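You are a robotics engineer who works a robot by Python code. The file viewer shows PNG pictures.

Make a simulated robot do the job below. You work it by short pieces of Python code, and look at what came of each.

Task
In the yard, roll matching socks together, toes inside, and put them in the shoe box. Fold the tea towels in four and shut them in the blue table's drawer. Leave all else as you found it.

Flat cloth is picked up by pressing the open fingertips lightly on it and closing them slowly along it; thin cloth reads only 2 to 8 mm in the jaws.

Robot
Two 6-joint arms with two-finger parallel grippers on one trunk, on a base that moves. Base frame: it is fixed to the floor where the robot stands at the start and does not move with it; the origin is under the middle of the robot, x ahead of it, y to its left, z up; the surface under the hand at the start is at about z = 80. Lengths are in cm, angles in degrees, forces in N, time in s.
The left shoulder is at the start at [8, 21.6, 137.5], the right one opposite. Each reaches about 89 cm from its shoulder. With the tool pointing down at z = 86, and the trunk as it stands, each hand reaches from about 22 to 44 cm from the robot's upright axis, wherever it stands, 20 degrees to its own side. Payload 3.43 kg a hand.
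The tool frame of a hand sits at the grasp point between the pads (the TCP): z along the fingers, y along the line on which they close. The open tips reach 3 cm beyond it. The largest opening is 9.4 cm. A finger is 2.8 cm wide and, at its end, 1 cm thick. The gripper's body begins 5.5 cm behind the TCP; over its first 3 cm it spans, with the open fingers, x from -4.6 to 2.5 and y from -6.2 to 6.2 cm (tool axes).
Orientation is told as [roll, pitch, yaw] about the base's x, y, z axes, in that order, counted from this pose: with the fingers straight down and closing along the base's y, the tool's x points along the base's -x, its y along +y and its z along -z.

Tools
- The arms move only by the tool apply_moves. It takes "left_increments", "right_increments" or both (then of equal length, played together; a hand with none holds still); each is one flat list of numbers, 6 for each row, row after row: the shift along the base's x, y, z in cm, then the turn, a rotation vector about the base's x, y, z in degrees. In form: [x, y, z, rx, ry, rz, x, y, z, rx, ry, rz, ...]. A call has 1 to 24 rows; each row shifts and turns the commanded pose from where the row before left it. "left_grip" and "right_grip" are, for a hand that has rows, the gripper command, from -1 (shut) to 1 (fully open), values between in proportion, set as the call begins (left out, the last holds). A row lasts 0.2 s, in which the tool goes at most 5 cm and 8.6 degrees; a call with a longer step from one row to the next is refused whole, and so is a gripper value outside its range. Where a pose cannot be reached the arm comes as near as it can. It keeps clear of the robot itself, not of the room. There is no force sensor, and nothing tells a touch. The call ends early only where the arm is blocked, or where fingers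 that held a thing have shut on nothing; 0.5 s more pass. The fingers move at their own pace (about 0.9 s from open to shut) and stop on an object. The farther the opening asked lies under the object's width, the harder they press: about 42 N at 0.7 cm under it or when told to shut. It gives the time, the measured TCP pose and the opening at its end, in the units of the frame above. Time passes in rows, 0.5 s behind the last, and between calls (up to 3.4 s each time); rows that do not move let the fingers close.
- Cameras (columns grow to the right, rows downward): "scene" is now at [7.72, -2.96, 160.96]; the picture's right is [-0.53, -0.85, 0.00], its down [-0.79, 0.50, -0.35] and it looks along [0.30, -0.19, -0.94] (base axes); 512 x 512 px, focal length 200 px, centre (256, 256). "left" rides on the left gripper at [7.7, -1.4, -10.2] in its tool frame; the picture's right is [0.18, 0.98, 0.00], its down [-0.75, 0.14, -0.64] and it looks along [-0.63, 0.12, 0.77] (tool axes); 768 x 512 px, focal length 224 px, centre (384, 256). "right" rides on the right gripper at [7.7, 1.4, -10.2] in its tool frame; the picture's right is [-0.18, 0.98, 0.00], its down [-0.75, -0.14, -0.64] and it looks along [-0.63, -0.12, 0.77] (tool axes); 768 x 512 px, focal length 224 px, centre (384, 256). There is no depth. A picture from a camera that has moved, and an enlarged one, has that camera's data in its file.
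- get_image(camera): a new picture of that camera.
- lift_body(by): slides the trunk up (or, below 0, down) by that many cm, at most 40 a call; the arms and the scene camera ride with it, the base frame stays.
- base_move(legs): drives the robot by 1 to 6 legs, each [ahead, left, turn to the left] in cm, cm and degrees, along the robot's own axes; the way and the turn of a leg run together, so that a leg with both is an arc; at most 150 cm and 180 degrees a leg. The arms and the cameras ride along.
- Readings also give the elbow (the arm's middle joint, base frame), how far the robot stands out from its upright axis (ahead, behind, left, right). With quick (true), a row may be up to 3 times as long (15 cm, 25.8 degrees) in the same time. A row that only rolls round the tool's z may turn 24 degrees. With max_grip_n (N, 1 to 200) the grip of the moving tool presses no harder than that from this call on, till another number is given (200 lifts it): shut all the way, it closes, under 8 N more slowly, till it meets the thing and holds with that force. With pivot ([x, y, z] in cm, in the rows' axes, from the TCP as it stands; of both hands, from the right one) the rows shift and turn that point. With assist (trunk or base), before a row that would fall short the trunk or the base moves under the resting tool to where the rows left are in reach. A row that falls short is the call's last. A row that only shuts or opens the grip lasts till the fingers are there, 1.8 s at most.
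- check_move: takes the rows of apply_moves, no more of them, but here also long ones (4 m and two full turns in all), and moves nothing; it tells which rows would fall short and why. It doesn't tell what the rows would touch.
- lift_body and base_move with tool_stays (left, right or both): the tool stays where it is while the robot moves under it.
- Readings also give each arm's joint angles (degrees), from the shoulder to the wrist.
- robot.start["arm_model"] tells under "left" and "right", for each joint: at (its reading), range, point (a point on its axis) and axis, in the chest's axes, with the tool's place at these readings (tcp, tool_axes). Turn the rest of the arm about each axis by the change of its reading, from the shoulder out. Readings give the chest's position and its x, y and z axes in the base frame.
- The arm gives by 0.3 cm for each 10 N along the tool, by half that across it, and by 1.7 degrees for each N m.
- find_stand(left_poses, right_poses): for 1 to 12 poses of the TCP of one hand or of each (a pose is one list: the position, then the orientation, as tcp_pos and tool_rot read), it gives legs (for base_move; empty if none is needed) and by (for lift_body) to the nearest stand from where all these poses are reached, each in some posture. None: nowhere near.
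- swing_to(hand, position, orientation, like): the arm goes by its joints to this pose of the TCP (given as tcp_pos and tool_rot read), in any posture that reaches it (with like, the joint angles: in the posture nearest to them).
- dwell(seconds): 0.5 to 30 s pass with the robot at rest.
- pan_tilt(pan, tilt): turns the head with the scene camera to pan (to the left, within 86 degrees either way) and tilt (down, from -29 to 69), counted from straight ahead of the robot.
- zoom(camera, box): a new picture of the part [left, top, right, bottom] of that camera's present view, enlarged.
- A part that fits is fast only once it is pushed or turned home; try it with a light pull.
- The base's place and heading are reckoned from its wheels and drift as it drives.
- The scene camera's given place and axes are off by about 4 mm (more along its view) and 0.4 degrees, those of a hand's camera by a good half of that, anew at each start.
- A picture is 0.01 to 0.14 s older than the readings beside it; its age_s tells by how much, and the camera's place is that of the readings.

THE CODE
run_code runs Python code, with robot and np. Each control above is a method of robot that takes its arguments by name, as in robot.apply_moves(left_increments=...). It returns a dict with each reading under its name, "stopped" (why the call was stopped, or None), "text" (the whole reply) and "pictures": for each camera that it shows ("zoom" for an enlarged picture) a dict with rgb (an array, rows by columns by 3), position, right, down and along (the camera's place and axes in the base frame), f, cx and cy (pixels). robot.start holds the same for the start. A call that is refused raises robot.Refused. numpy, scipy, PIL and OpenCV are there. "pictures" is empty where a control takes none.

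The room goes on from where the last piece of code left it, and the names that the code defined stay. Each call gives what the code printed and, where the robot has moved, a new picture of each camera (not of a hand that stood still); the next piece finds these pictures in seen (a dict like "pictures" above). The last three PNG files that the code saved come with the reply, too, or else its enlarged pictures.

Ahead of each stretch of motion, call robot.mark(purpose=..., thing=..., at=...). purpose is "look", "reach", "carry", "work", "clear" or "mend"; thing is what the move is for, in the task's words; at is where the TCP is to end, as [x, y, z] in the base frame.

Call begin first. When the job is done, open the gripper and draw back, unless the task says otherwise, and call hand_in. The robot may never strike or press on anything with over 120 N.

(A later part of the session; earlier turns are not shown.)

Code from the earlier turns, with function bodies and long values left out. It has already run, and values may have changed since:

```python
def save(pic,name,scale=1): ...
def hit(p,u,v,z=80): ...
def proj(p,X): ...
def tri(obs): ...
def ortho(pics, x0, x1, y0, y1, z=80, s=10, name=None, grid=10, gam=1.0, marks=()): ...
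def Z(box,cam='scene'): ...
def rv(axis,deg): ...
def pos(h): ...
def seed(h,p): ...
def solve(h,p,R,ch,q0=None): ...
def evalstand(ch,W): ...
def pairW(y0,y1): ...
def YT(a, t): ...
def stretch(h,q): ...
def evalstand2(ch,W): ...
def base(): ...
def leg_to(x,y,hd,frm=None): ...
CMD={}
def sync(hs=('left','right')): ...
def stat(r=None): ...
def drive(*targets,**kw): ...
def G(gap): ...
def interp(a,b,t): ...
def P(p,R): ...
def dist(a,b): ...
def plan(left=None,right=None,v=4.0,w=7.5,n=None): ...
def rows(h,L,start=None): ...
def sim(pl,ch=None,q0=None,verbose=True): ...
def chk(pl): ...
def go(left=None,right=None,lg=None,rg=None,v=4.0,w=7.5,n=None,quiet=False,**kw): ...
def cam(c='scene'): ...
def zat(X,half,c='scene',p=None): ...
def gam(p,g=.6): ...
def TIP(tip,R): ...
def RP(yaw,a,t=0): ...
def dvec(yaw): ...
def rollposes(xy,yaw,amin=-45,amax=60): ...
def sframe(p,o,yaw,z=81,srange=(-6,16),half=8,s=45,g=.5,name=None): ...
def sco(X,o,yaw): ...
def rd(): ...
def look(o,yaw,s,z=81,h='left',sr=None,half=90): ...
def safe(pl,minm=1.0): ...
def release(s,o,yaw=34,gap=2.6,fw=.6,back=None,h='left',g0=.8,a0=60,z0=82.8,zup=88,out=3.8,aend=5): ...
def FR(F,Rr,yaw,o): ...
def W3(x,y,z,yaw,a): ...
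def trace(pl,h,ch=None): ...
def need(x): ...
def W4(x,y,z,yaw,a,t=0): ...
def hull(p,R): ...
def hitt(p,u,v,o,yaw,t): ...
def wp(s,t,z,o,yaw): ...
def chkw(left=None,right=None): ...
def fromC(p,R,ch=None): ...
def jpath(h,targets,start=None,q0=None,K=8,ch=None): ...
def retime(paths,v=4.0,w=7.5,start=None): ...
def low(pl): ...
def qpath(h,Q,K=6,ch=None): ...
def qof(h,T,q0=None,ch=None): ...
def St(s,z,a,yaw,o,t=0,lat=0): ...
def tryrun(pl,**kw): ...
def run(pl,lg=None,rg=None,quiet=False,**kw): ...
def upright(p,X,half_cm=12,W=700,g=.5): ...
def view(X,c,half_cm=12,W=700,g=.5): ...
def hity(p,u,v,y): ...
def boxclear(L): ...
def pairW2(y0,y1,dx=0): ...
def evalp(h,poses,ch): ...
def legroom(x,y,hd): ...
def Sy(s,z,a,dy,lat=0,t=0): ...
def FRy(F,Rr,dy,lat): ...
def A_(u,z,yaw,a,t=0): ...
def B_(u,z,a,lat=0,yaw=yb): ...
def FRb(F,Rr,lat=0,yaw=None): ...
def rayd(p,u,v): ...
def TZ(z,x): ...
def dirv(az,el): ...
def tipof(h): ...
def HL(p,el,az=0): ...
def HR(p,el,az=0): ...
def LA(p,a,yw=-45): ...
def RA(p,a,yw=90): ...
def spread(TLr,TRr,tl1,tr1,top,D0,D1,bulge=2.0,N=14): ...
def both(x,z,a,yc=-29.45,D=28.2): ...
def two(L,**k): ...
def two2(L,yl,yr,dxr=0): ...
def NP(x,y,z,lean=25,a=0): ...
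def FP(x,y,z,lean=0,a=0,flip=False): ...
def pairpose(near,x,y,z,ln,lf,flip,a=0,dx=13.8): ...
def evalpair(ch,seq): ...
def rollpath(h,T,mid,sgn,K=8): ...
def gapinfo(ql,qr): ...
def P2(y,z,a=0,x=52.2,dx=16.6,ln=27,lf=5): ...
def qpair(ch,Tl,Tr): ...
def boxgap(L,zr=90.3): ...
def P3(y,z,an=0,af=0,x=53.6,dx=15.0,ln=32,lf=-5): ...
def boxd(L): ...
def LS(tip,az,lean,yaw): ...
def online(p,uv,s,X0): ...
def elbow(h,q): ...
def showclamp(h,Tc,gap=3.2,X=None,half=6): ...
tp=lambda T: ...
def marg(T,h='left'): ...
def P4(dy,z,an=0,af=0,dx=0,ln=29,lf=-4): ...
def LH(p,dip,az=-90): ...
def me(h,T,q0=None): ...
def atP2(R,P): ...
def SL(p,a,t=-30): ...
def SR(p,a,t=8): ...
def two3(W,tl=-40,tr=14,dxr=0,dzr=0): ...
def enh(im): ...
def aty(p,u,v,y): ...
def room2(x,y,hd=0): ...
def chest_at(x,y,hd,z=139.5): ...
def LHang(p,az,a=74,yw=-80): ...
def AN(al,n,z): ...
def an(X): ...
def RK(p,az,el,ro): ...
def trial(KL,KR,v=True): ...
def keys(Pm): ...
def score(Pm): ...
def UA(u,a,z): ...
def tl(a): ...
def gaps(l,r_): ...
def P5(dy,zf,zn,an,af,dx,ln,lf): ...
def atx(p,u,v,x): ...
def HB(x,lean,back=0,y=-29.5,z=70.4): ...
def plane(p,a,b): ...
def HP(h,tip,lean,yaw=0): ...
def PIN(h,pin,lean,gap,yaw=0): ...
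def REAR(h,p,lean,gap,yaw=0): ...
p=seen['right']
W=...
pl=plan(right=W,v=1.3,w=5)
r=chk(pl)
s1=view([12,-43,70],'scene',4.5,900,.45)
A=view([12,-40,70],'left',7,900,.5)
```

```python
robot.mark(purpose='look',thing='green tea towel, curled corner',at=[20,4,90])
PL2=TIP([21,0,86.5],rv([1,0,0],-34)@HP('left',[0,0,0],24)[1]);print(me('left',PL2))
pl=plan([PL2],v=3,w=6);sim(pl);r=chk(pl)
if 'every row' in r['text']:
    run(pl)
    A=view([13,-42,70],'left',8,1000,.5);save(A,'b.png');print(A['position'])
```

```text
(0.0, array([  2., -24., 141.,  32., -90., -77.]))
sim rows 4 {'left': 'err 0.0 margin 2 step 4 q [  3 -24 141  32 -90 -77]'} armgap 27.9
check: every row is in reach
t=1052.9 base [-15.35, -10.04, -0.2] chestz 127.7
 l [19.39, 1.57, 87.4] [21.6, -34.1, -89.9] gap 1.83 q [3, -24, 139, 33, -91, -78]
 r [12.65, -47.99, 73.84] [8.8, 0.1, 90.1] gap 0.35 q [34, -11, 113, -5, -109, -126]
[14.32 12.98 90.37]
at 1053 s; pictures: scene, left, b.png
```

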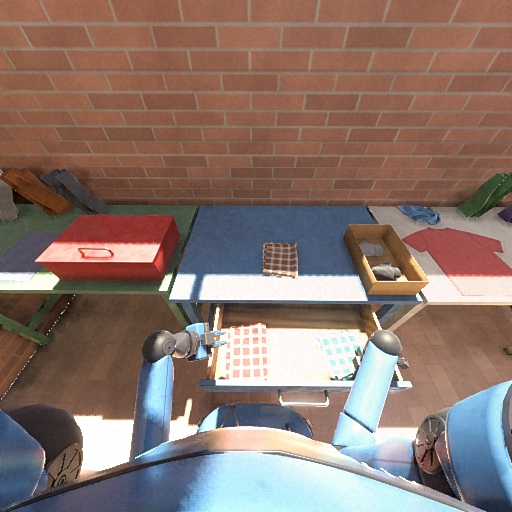

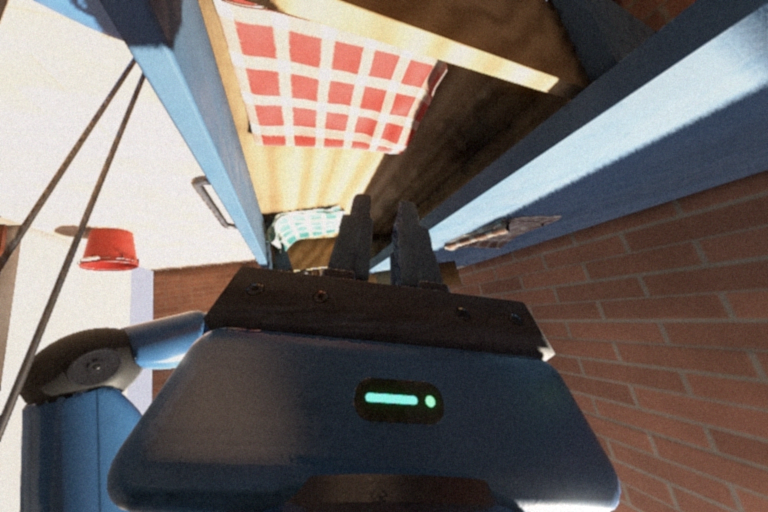

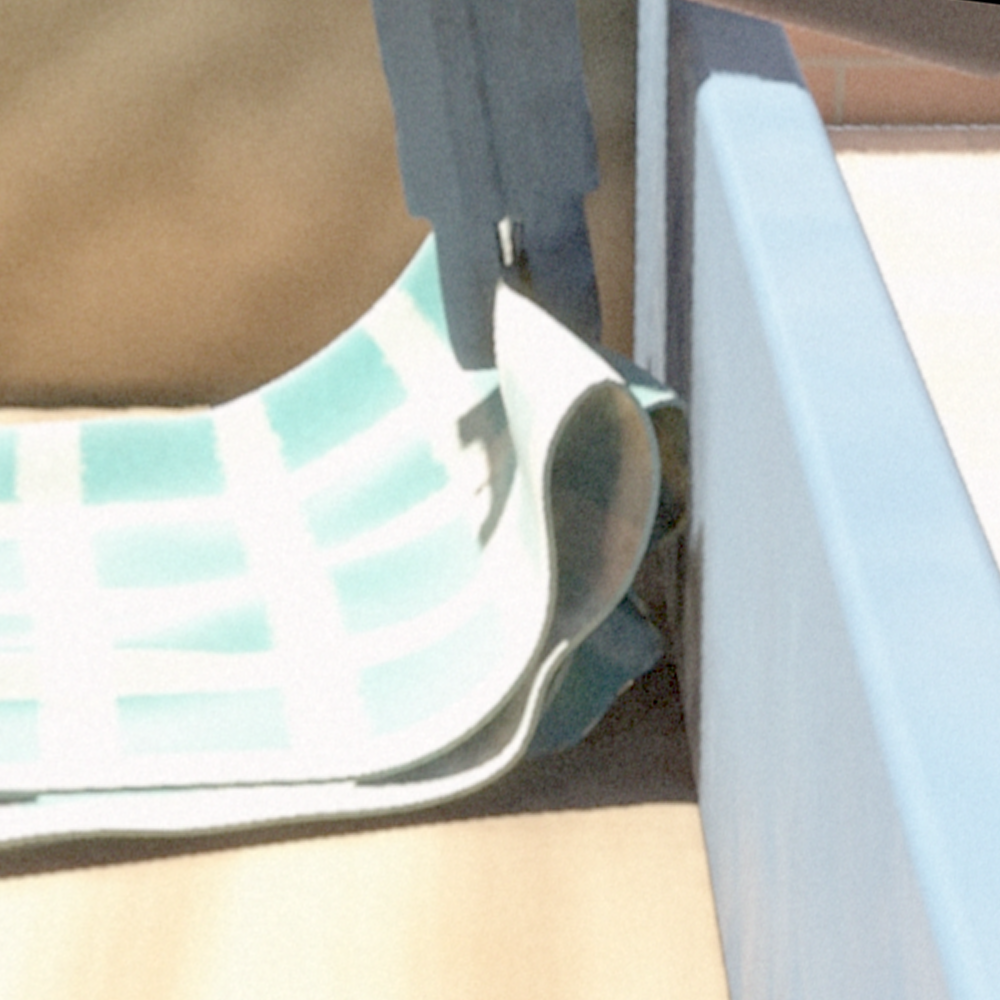

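```python
robot.mark(purpose='carry',thing='green tea towel',at=[21,-46,70])
go(right=[HP('right',[12.9,-48,70.6],-9)],rg=1.6,n=[2],max_grip_n=200,quiet=True)
go(right=[HP('right',[12.9,-48,74.5],-7),HP('right',[16,-47.3,74.8],-3,4)],v=2.5,quiet=True)
go(right=[HP('right',[20.3,-45.8,71],0,10),HP('right',[20.3,-45.8,67.6],0,12)],rg=6.5,v=2.0)
s1=view([19,-43,68],'scene',13,900,.8);A=view([16,-42,69],'left',9,900,.6);save(np.hstack([s1['rgb'],A['rgb']]),'b.png')
```

```text
t=1056.7 base [-15.35, -10.04, -0.2] chestz 127.7
 l [19.43, 1.59, 87.43] [21.7, -34.1, -89.9] gap 1.83 q [3, -24, 139, 33, -91, -78]
 r [20.3, -45.76, 70.41] [0.1, -0.1, 101.7] gap 6.51 q [26, -7, 103, 0, -96, -128]
at 1057 s; pictures: scene, right, b.png
```

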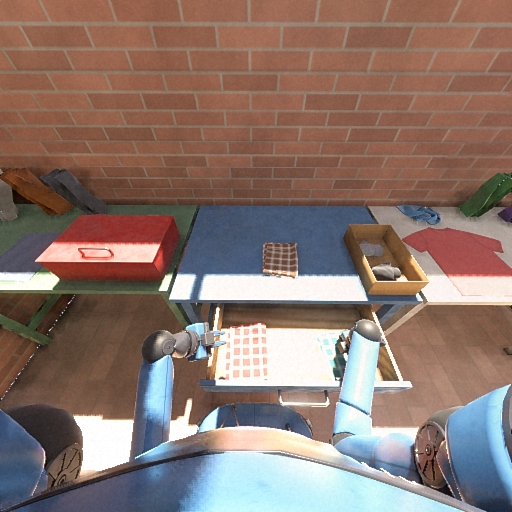

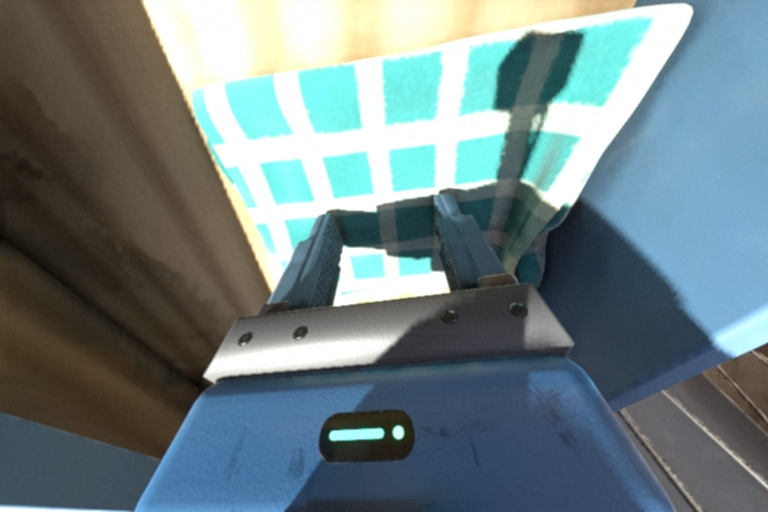

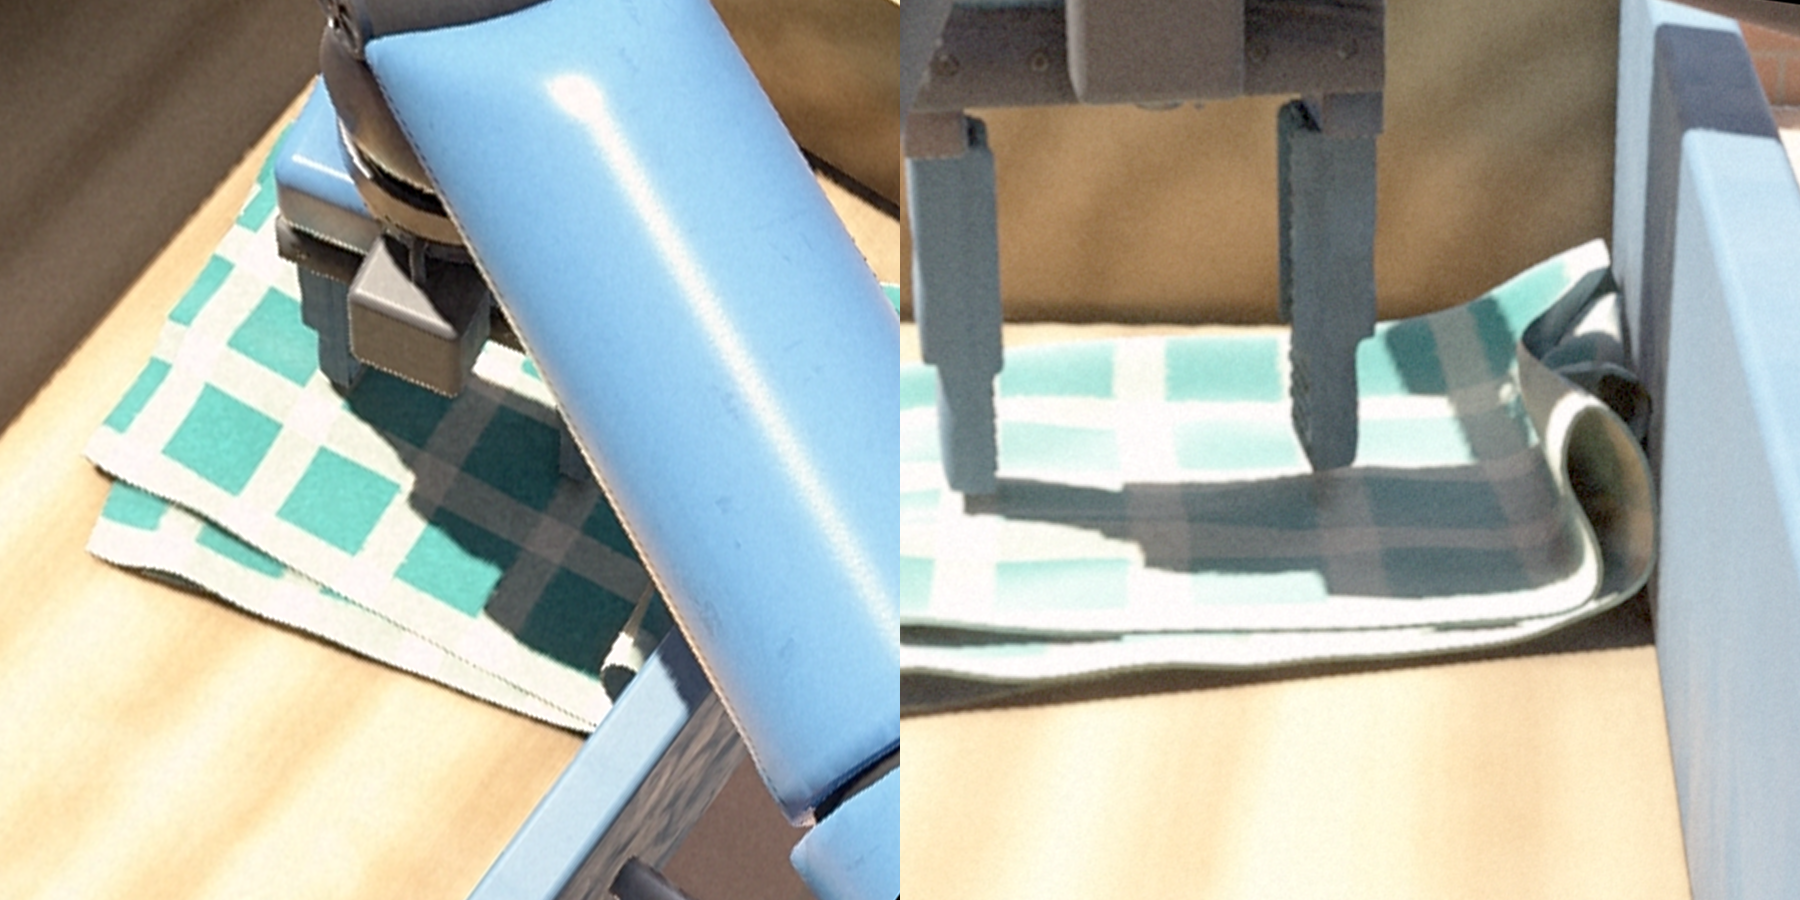

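```python
zt=66.8
while True:
    go(right=[HP('right',[20.3,-45.8,zt],0,12)],v=1,quiet=True);o=(pos('right')-CMD['right'][0])[2];print(zt,round(o,2))
    if o>0.08 or zt<65.9: break
    zt-=.3
if o>0.08:
    go(right=[HP('right',[25.3,-47.3,zt],0,-2)],v=1.1,w=3);print('off',(pos('right')-CMD['right'][0]).round(2))
s1=view([22,-44,68],'scene',14,900,.8);A=view([18,-42,68],'left',9,900,.6);save(np.hstack([s1['rgb'],A['rgb']]),'b.png')
```

```text
66.8 -0.15
66.5 -0.11
66.2 0.14
t=1059.4 base [-15.35, -10.04, -0.2] chestz 127.7
 l [19.39, 1.63, 87.44] [21.7, -34.2, -90.0] gap 1.83 q [3, -24, 139, 33, -91, -78]
 r [25.23, -47.23, 69.34] [0.1, -0.1, 87.8] gap 6.51 q [25, 1, 93, 0, -94, -113]
off [-0.07  0.07  0.14]
at 1059 s; pictures: scene, right, b.png
```

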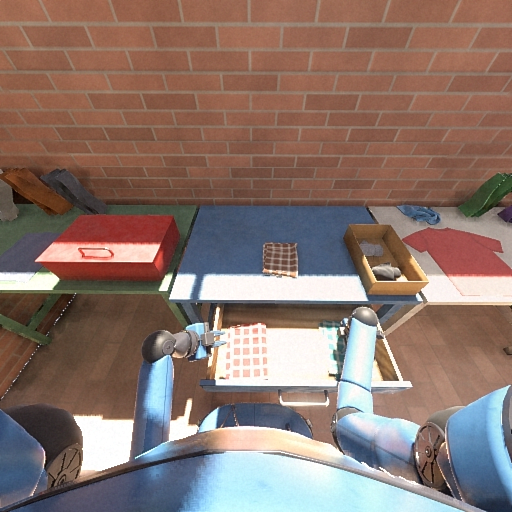

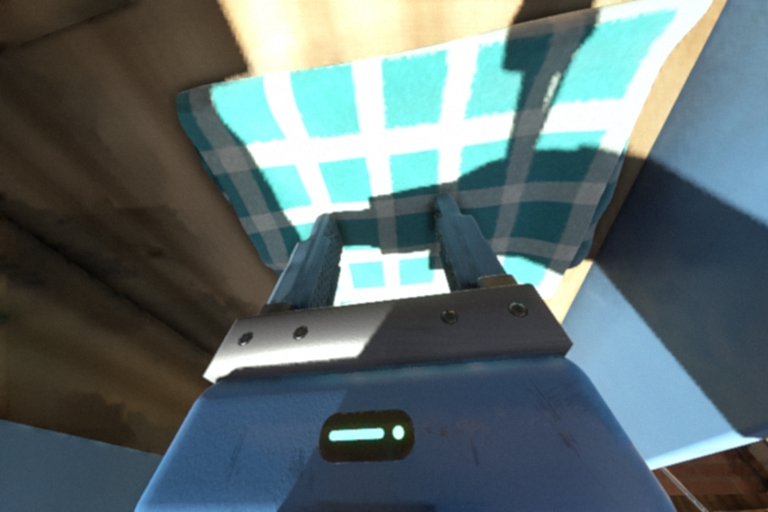

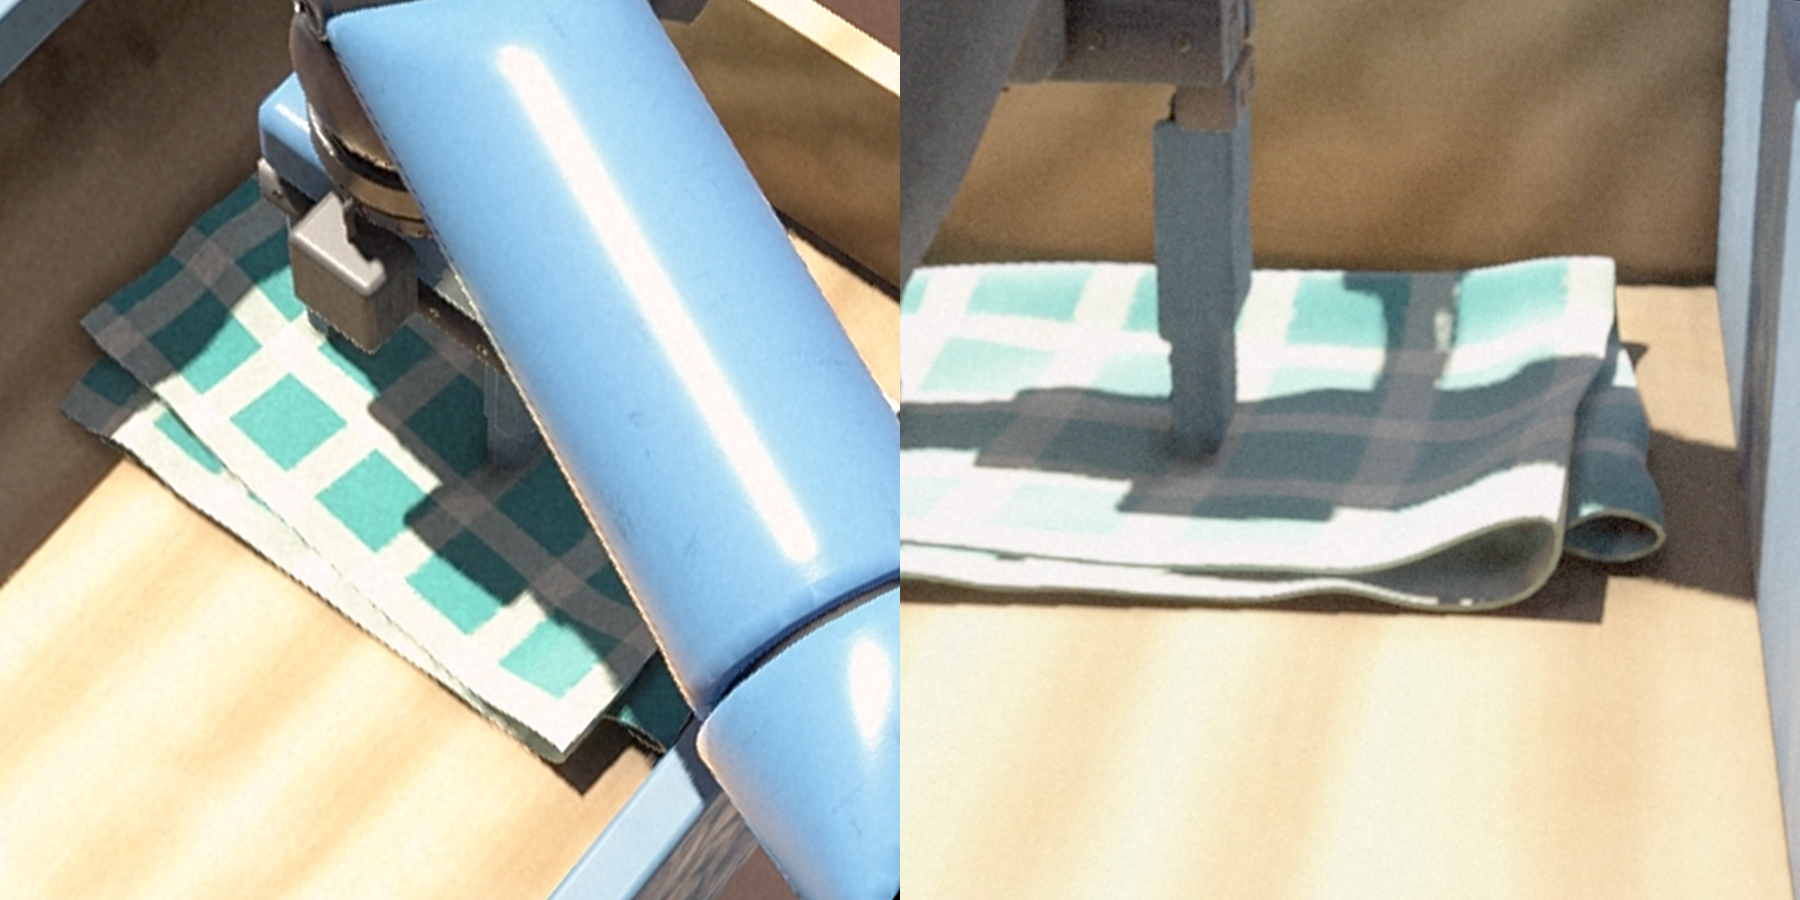

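```python
robot.mark(purpose='reach',thing='brown tea towel',at=[51,-22.3,88])
W=[HP('right',[25.3,-46.5,73],2,-2),HP('right',[27.5,-42,81],14,-2),HP('right',[35,-34,86],20,-3),HP('right',[51,-22.3,85.3],4,-6)]
pl=retime(plan(right=W,v=1,w=2),v=4,w=7);sim(pl);r=chk(pl)
if 'every row' in r['text']:
    run(pl,rg=7.2)
    p1=cam('right');o1=ortho([p1],42,74,-34,-10,z=80.8,s=27,grid=2,gam=.9)
    s0=view([24,-46,67],'scene',15,864,.9);save(np.hstack([o1,s0['rgb']]),'b.png')
    A=view([52,-21,81],'left',11,900,.6);save(A,'c.png')
```

```text
sim rows 13 {'right': 'err 0.0 margin 6 step 14 q [ -10   41   67   -1 -104  -75]'} armgap 23.1
check: every row is in reach
t=1062.5 base [-15.36, -10.04, -0.2] chestz 127.7
 l [19.38, 1.58, 87.45] [21.7, -34.1, -90.0] gap 1.83 q [3, -24, 139, 33, -91, -78]
 r [50.77, -22.25, 88.18] [-4.2, -0.1, 84.1] gap 7.22 q [-10, 40, 68, -1, -104, -75]
at 1063 s; pictures: scene, right, b.png, c.png
```

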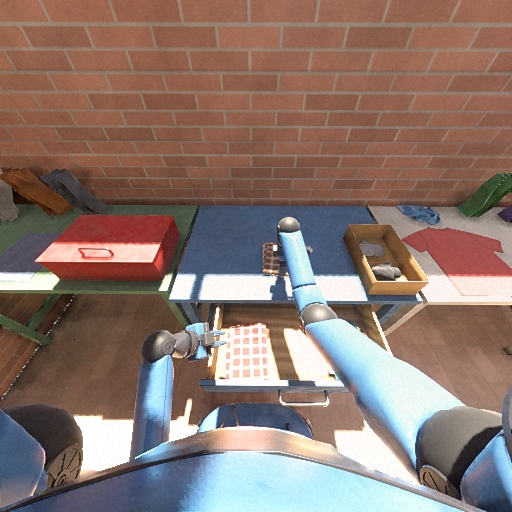

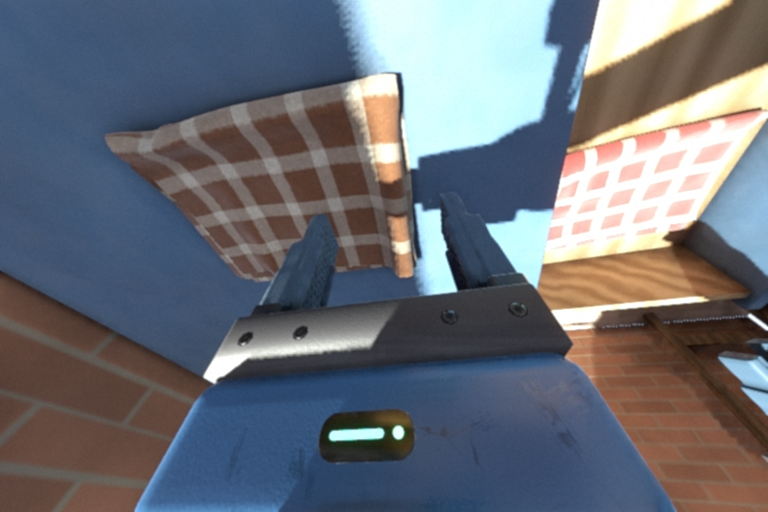

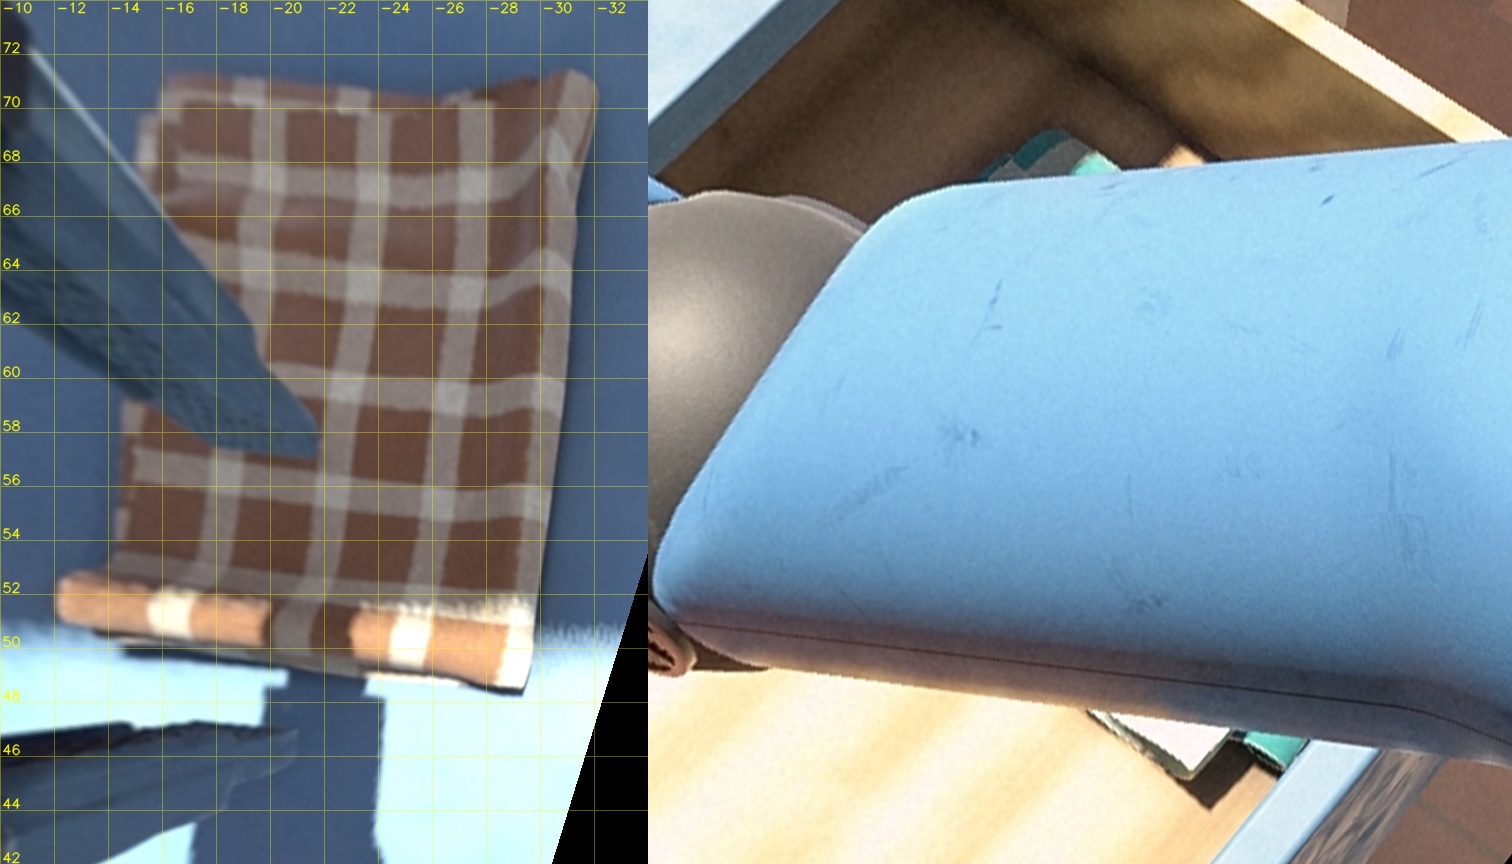

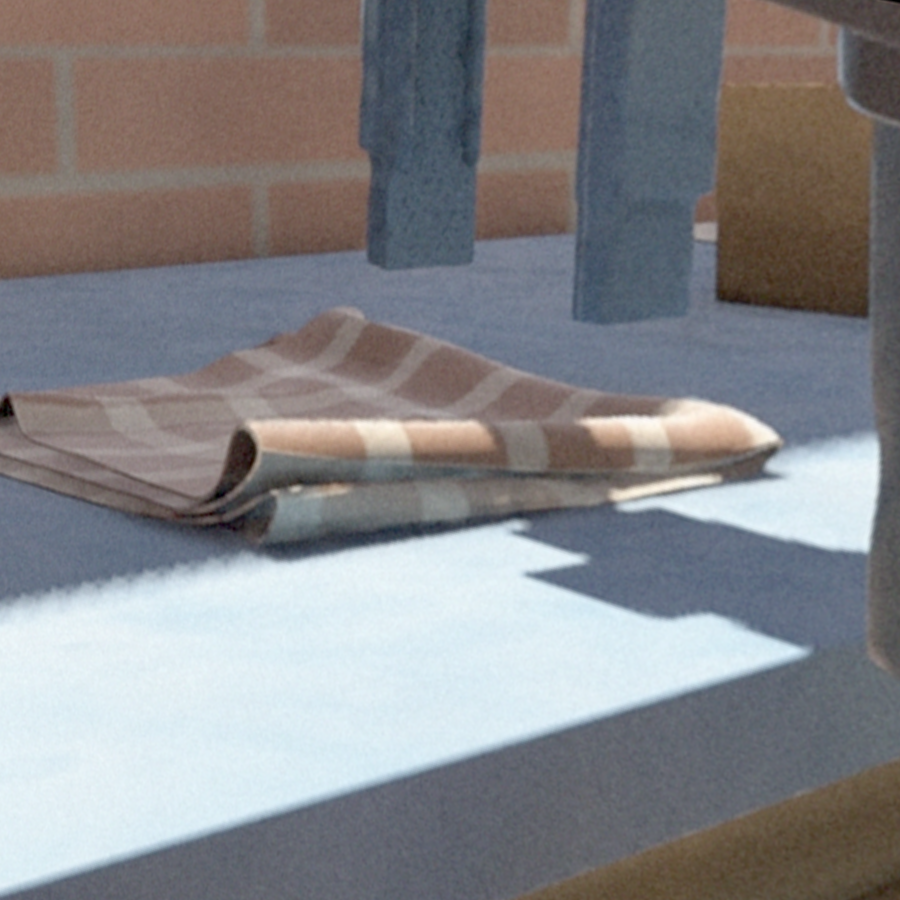

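```python
W=[PIN('right',[54.8,-22.2,82.5],-1,7.2,-6),PIN('right',[54.8,-22.2,80.3],-3,7.2,-6),PIN('right',[54.3,-22.3,80.15],-3,7.2,-6),PIN('right',[46,-23.8,80.15],-2.0,7.2,-2),PIN('right',[43,-24.3,80.15],5,7.2,-1),PIN('right',[41,-24.6,80.1],14,7.2,0),PIN('right',[40,-24.7,80.15],36,7.2,0),PIN('right',[39.9,-24.7,80.15],70,7.2,0)]
pl=plan(right=W,v=[2.5,1.1,1,1.9,1.9,1.9,2.5,2.5],w=8);sim(pl);r=chk(pl);print(low(pl))
if 'every row' in r['text']:
    n1=4
    run({'right':pl['right'][:n1]},quiet=True)
    robot.mark(purpose='work',thing='brown tea towel, slide to the table edge',at=[float(x) for x in W[-1][0]])
    run({'right':pl['right'][n1:]});print('off',(pos('right')-CMD['right'][0]).round(2))
    B0=view([36.5,-26,79.8],'right',7,900,.5);s0=view([42,-25,80],'scene',14,900,1.0);save(np.hstack([B0['rgb'],s0['rgb']]),'b.png')
    A=view([36,-22,80],'left',8,900,.6);save(A,'c.png')
```

```text
sim rows 22 {'right': 'err 0.0 margin 5 step 18 q [-17 -15  99 -47 -21 -39]'} armgap 18.2
check: every row is in reach
{'right': (np.float64(73.8), np.float64(76.8))}
t=1067.7 base [-15.35, -10.05, -0.2] chestz 127.7
 l [19.41, 1.58, 87.44] [21.7, -34.1, -90.0] gap 1.83 q [3, -24, 139, 33, -91, -78]
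 r [35.97, -24.71, 77.91] [-70.3, -0.1, 90.2] gap 7.26 q [-17, -15, 100, -47, -21, -39]
off [ 0.12 -0.01  0.12]
at 1068 s; pictures: scene, right, b.png, c.png
```

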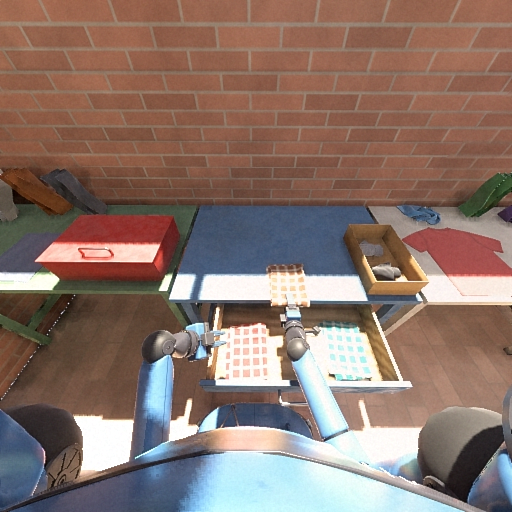

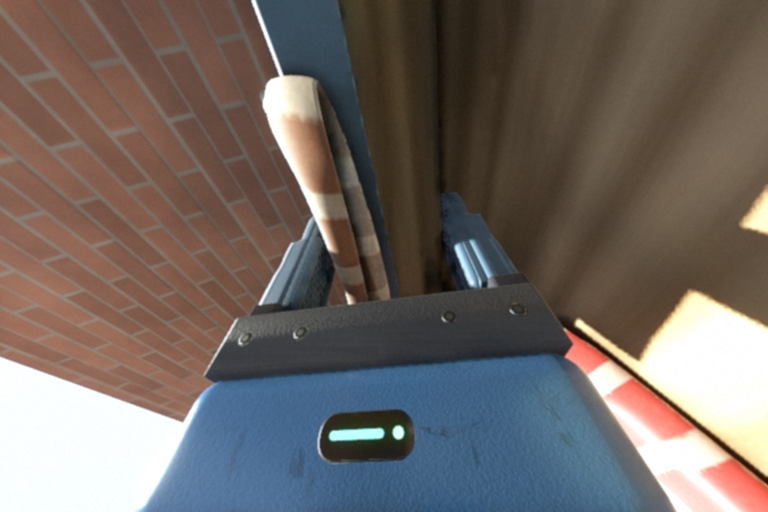

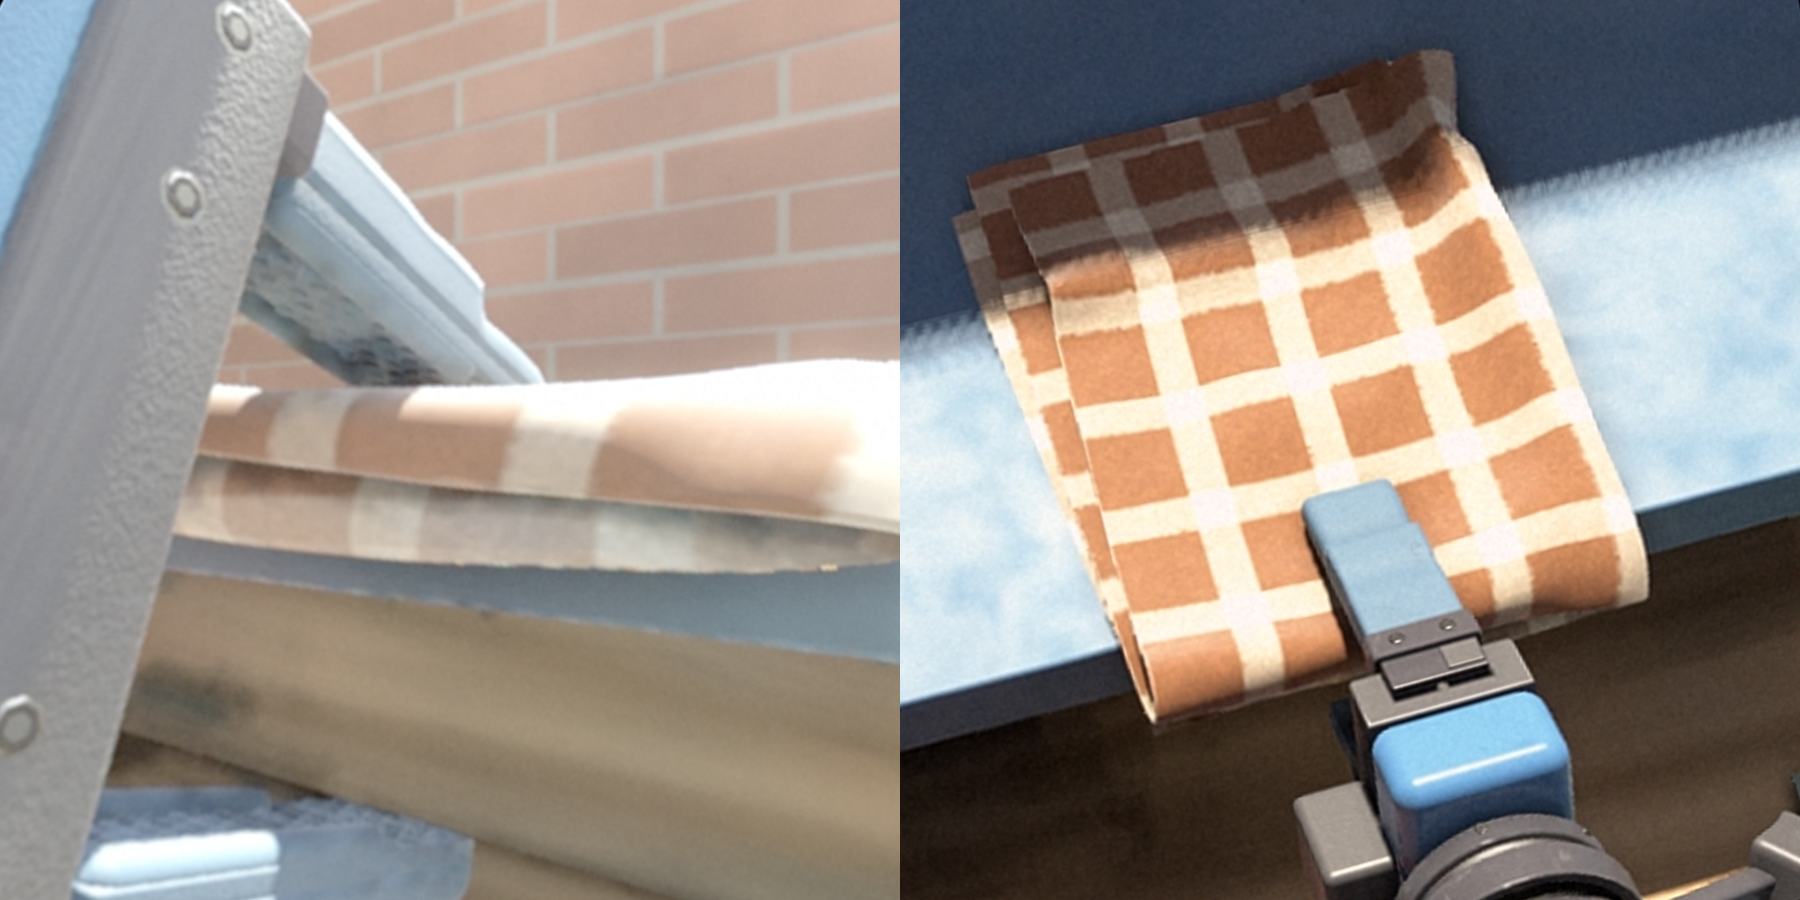

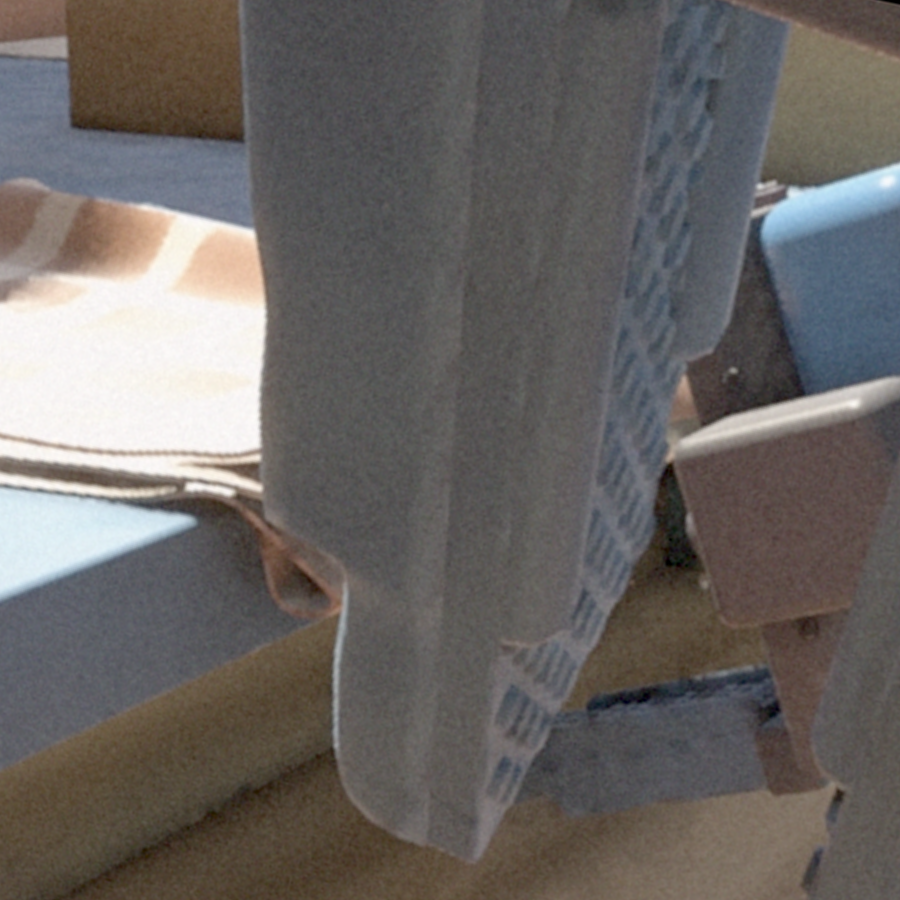

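```python
print([atx(B0,390,560,x).round(1) for x in(35,36)],atx(B0,400,600,37.5).round(1),hit(s0,258,728,78.5).round(1),hit(s0,213,645,80).round(1))
robot.mark(purpose='reach',thing='brown tea towel, overhanging edge',at=[33.3,-24.2,82.4])
W=[PIN('right',[39.5,-24.5,81.6],73,7.2,0),REAR('right',[37.2,-24.2,77.2],77,7.2,0)]
run(plan(right=W,v=1.8,w=6),quiet=True)
go(right=[REAR('right',[36.9,-24.2,79.6],78,3.4,0),REAR('right',[36.1,-24.2,80.9],78,3.4,0)],rg=3.4,n=[2,2]);print('off',(pos('right')-CMD['right'][0]).round(2))
B1=view([35.5,-25,81],'right',4.5,1000,.55);save(B1,'a.png')
```

```text
[array([ 35. , -25.9,  78.3]), array([ 36. , -25.2,  78.1])] [ 37.5 -24.4  77.1] [ 35.2 -16.8  78.5] [ 37.5 -16.2  80. ]
t=1070.0 base [-15.35, -10.04, -0.2] chestz 127.7
 l [19.4, 1.6, 87.43] [21.7, -34.1, -90.0] gap 1.83 q [3, -24, 139, 33, -91, -78]
 r [33.51, -24.23, 83.0] [-77.8, 0.0, 90.1] gap 3.41 q [-20, -21, 108, -63, -22, -25]
off [-0.01 -0.03 -0.19]
at 1070 s; pictures: scene, right, a.png
```

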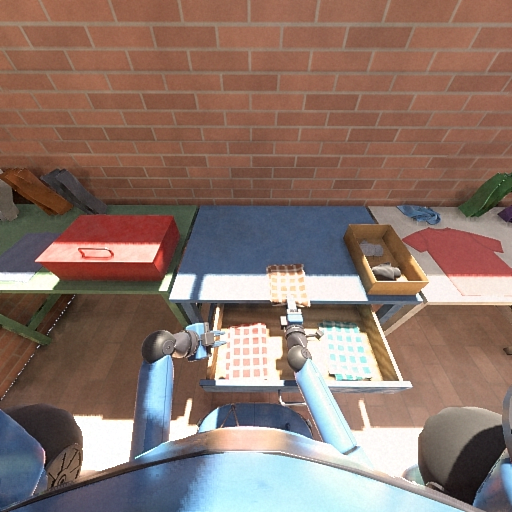

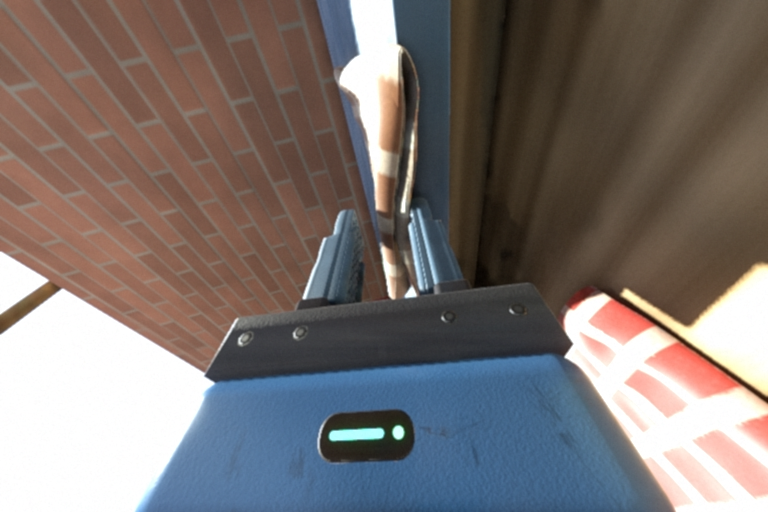

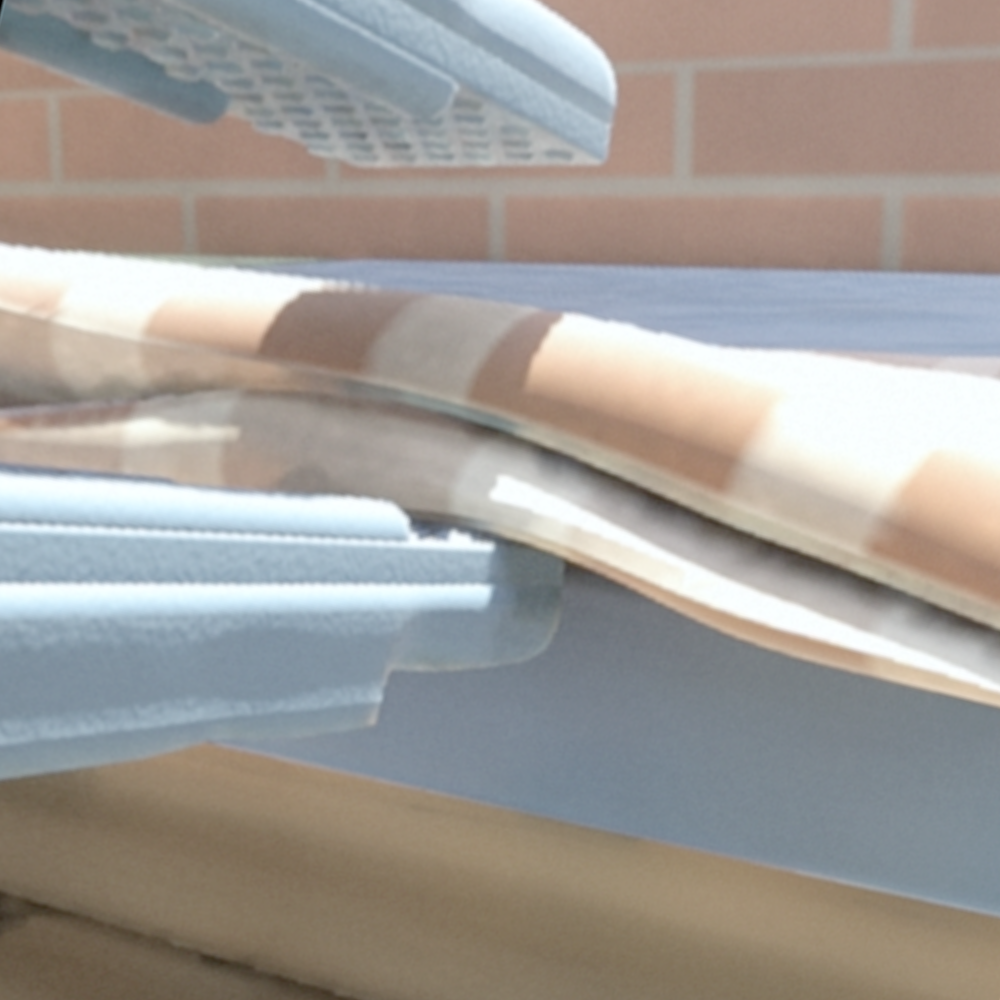

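```python
go(right=[REAR('right',[36.3,-24.2,81.4],78,0.8,0)],rg=0,n=[4],max_grip_n=30)
B2=view([35.5,-25,81.5],'right',4,900,.55);s0=view([42,-25,80],'scene',14,900,1.0);save(np.hstack([B2['rgb'],s0['rgb']]),'a.png')
p=cam('scene');u=proj(p,[25,-27,66]);z=Z([u[0]-100,u[1]-100,u[0]+100,u[1]+100],'scene')
o=ortho([p,z],8,42,-60,6,z=66.6,s=20,name='b.png',grid=5,gam=1.0)
```

```text
t=1071.3 base [-15.35, -10.04, -0.2] chestz 127.7
 l [19.42, 1.6, 87.43] [21.7, -34.1, -89.9] gap 1.83 q [3, -24, 139, 33, -91, -78]
 r [33.47, -24.21, 82.27] [-77.8, -0.1, 90.2] gap 0.33 q [-20, -20, 107, -66, -21, -21]
at 1071 s; pictures: scene, right, a.png, b.png
```

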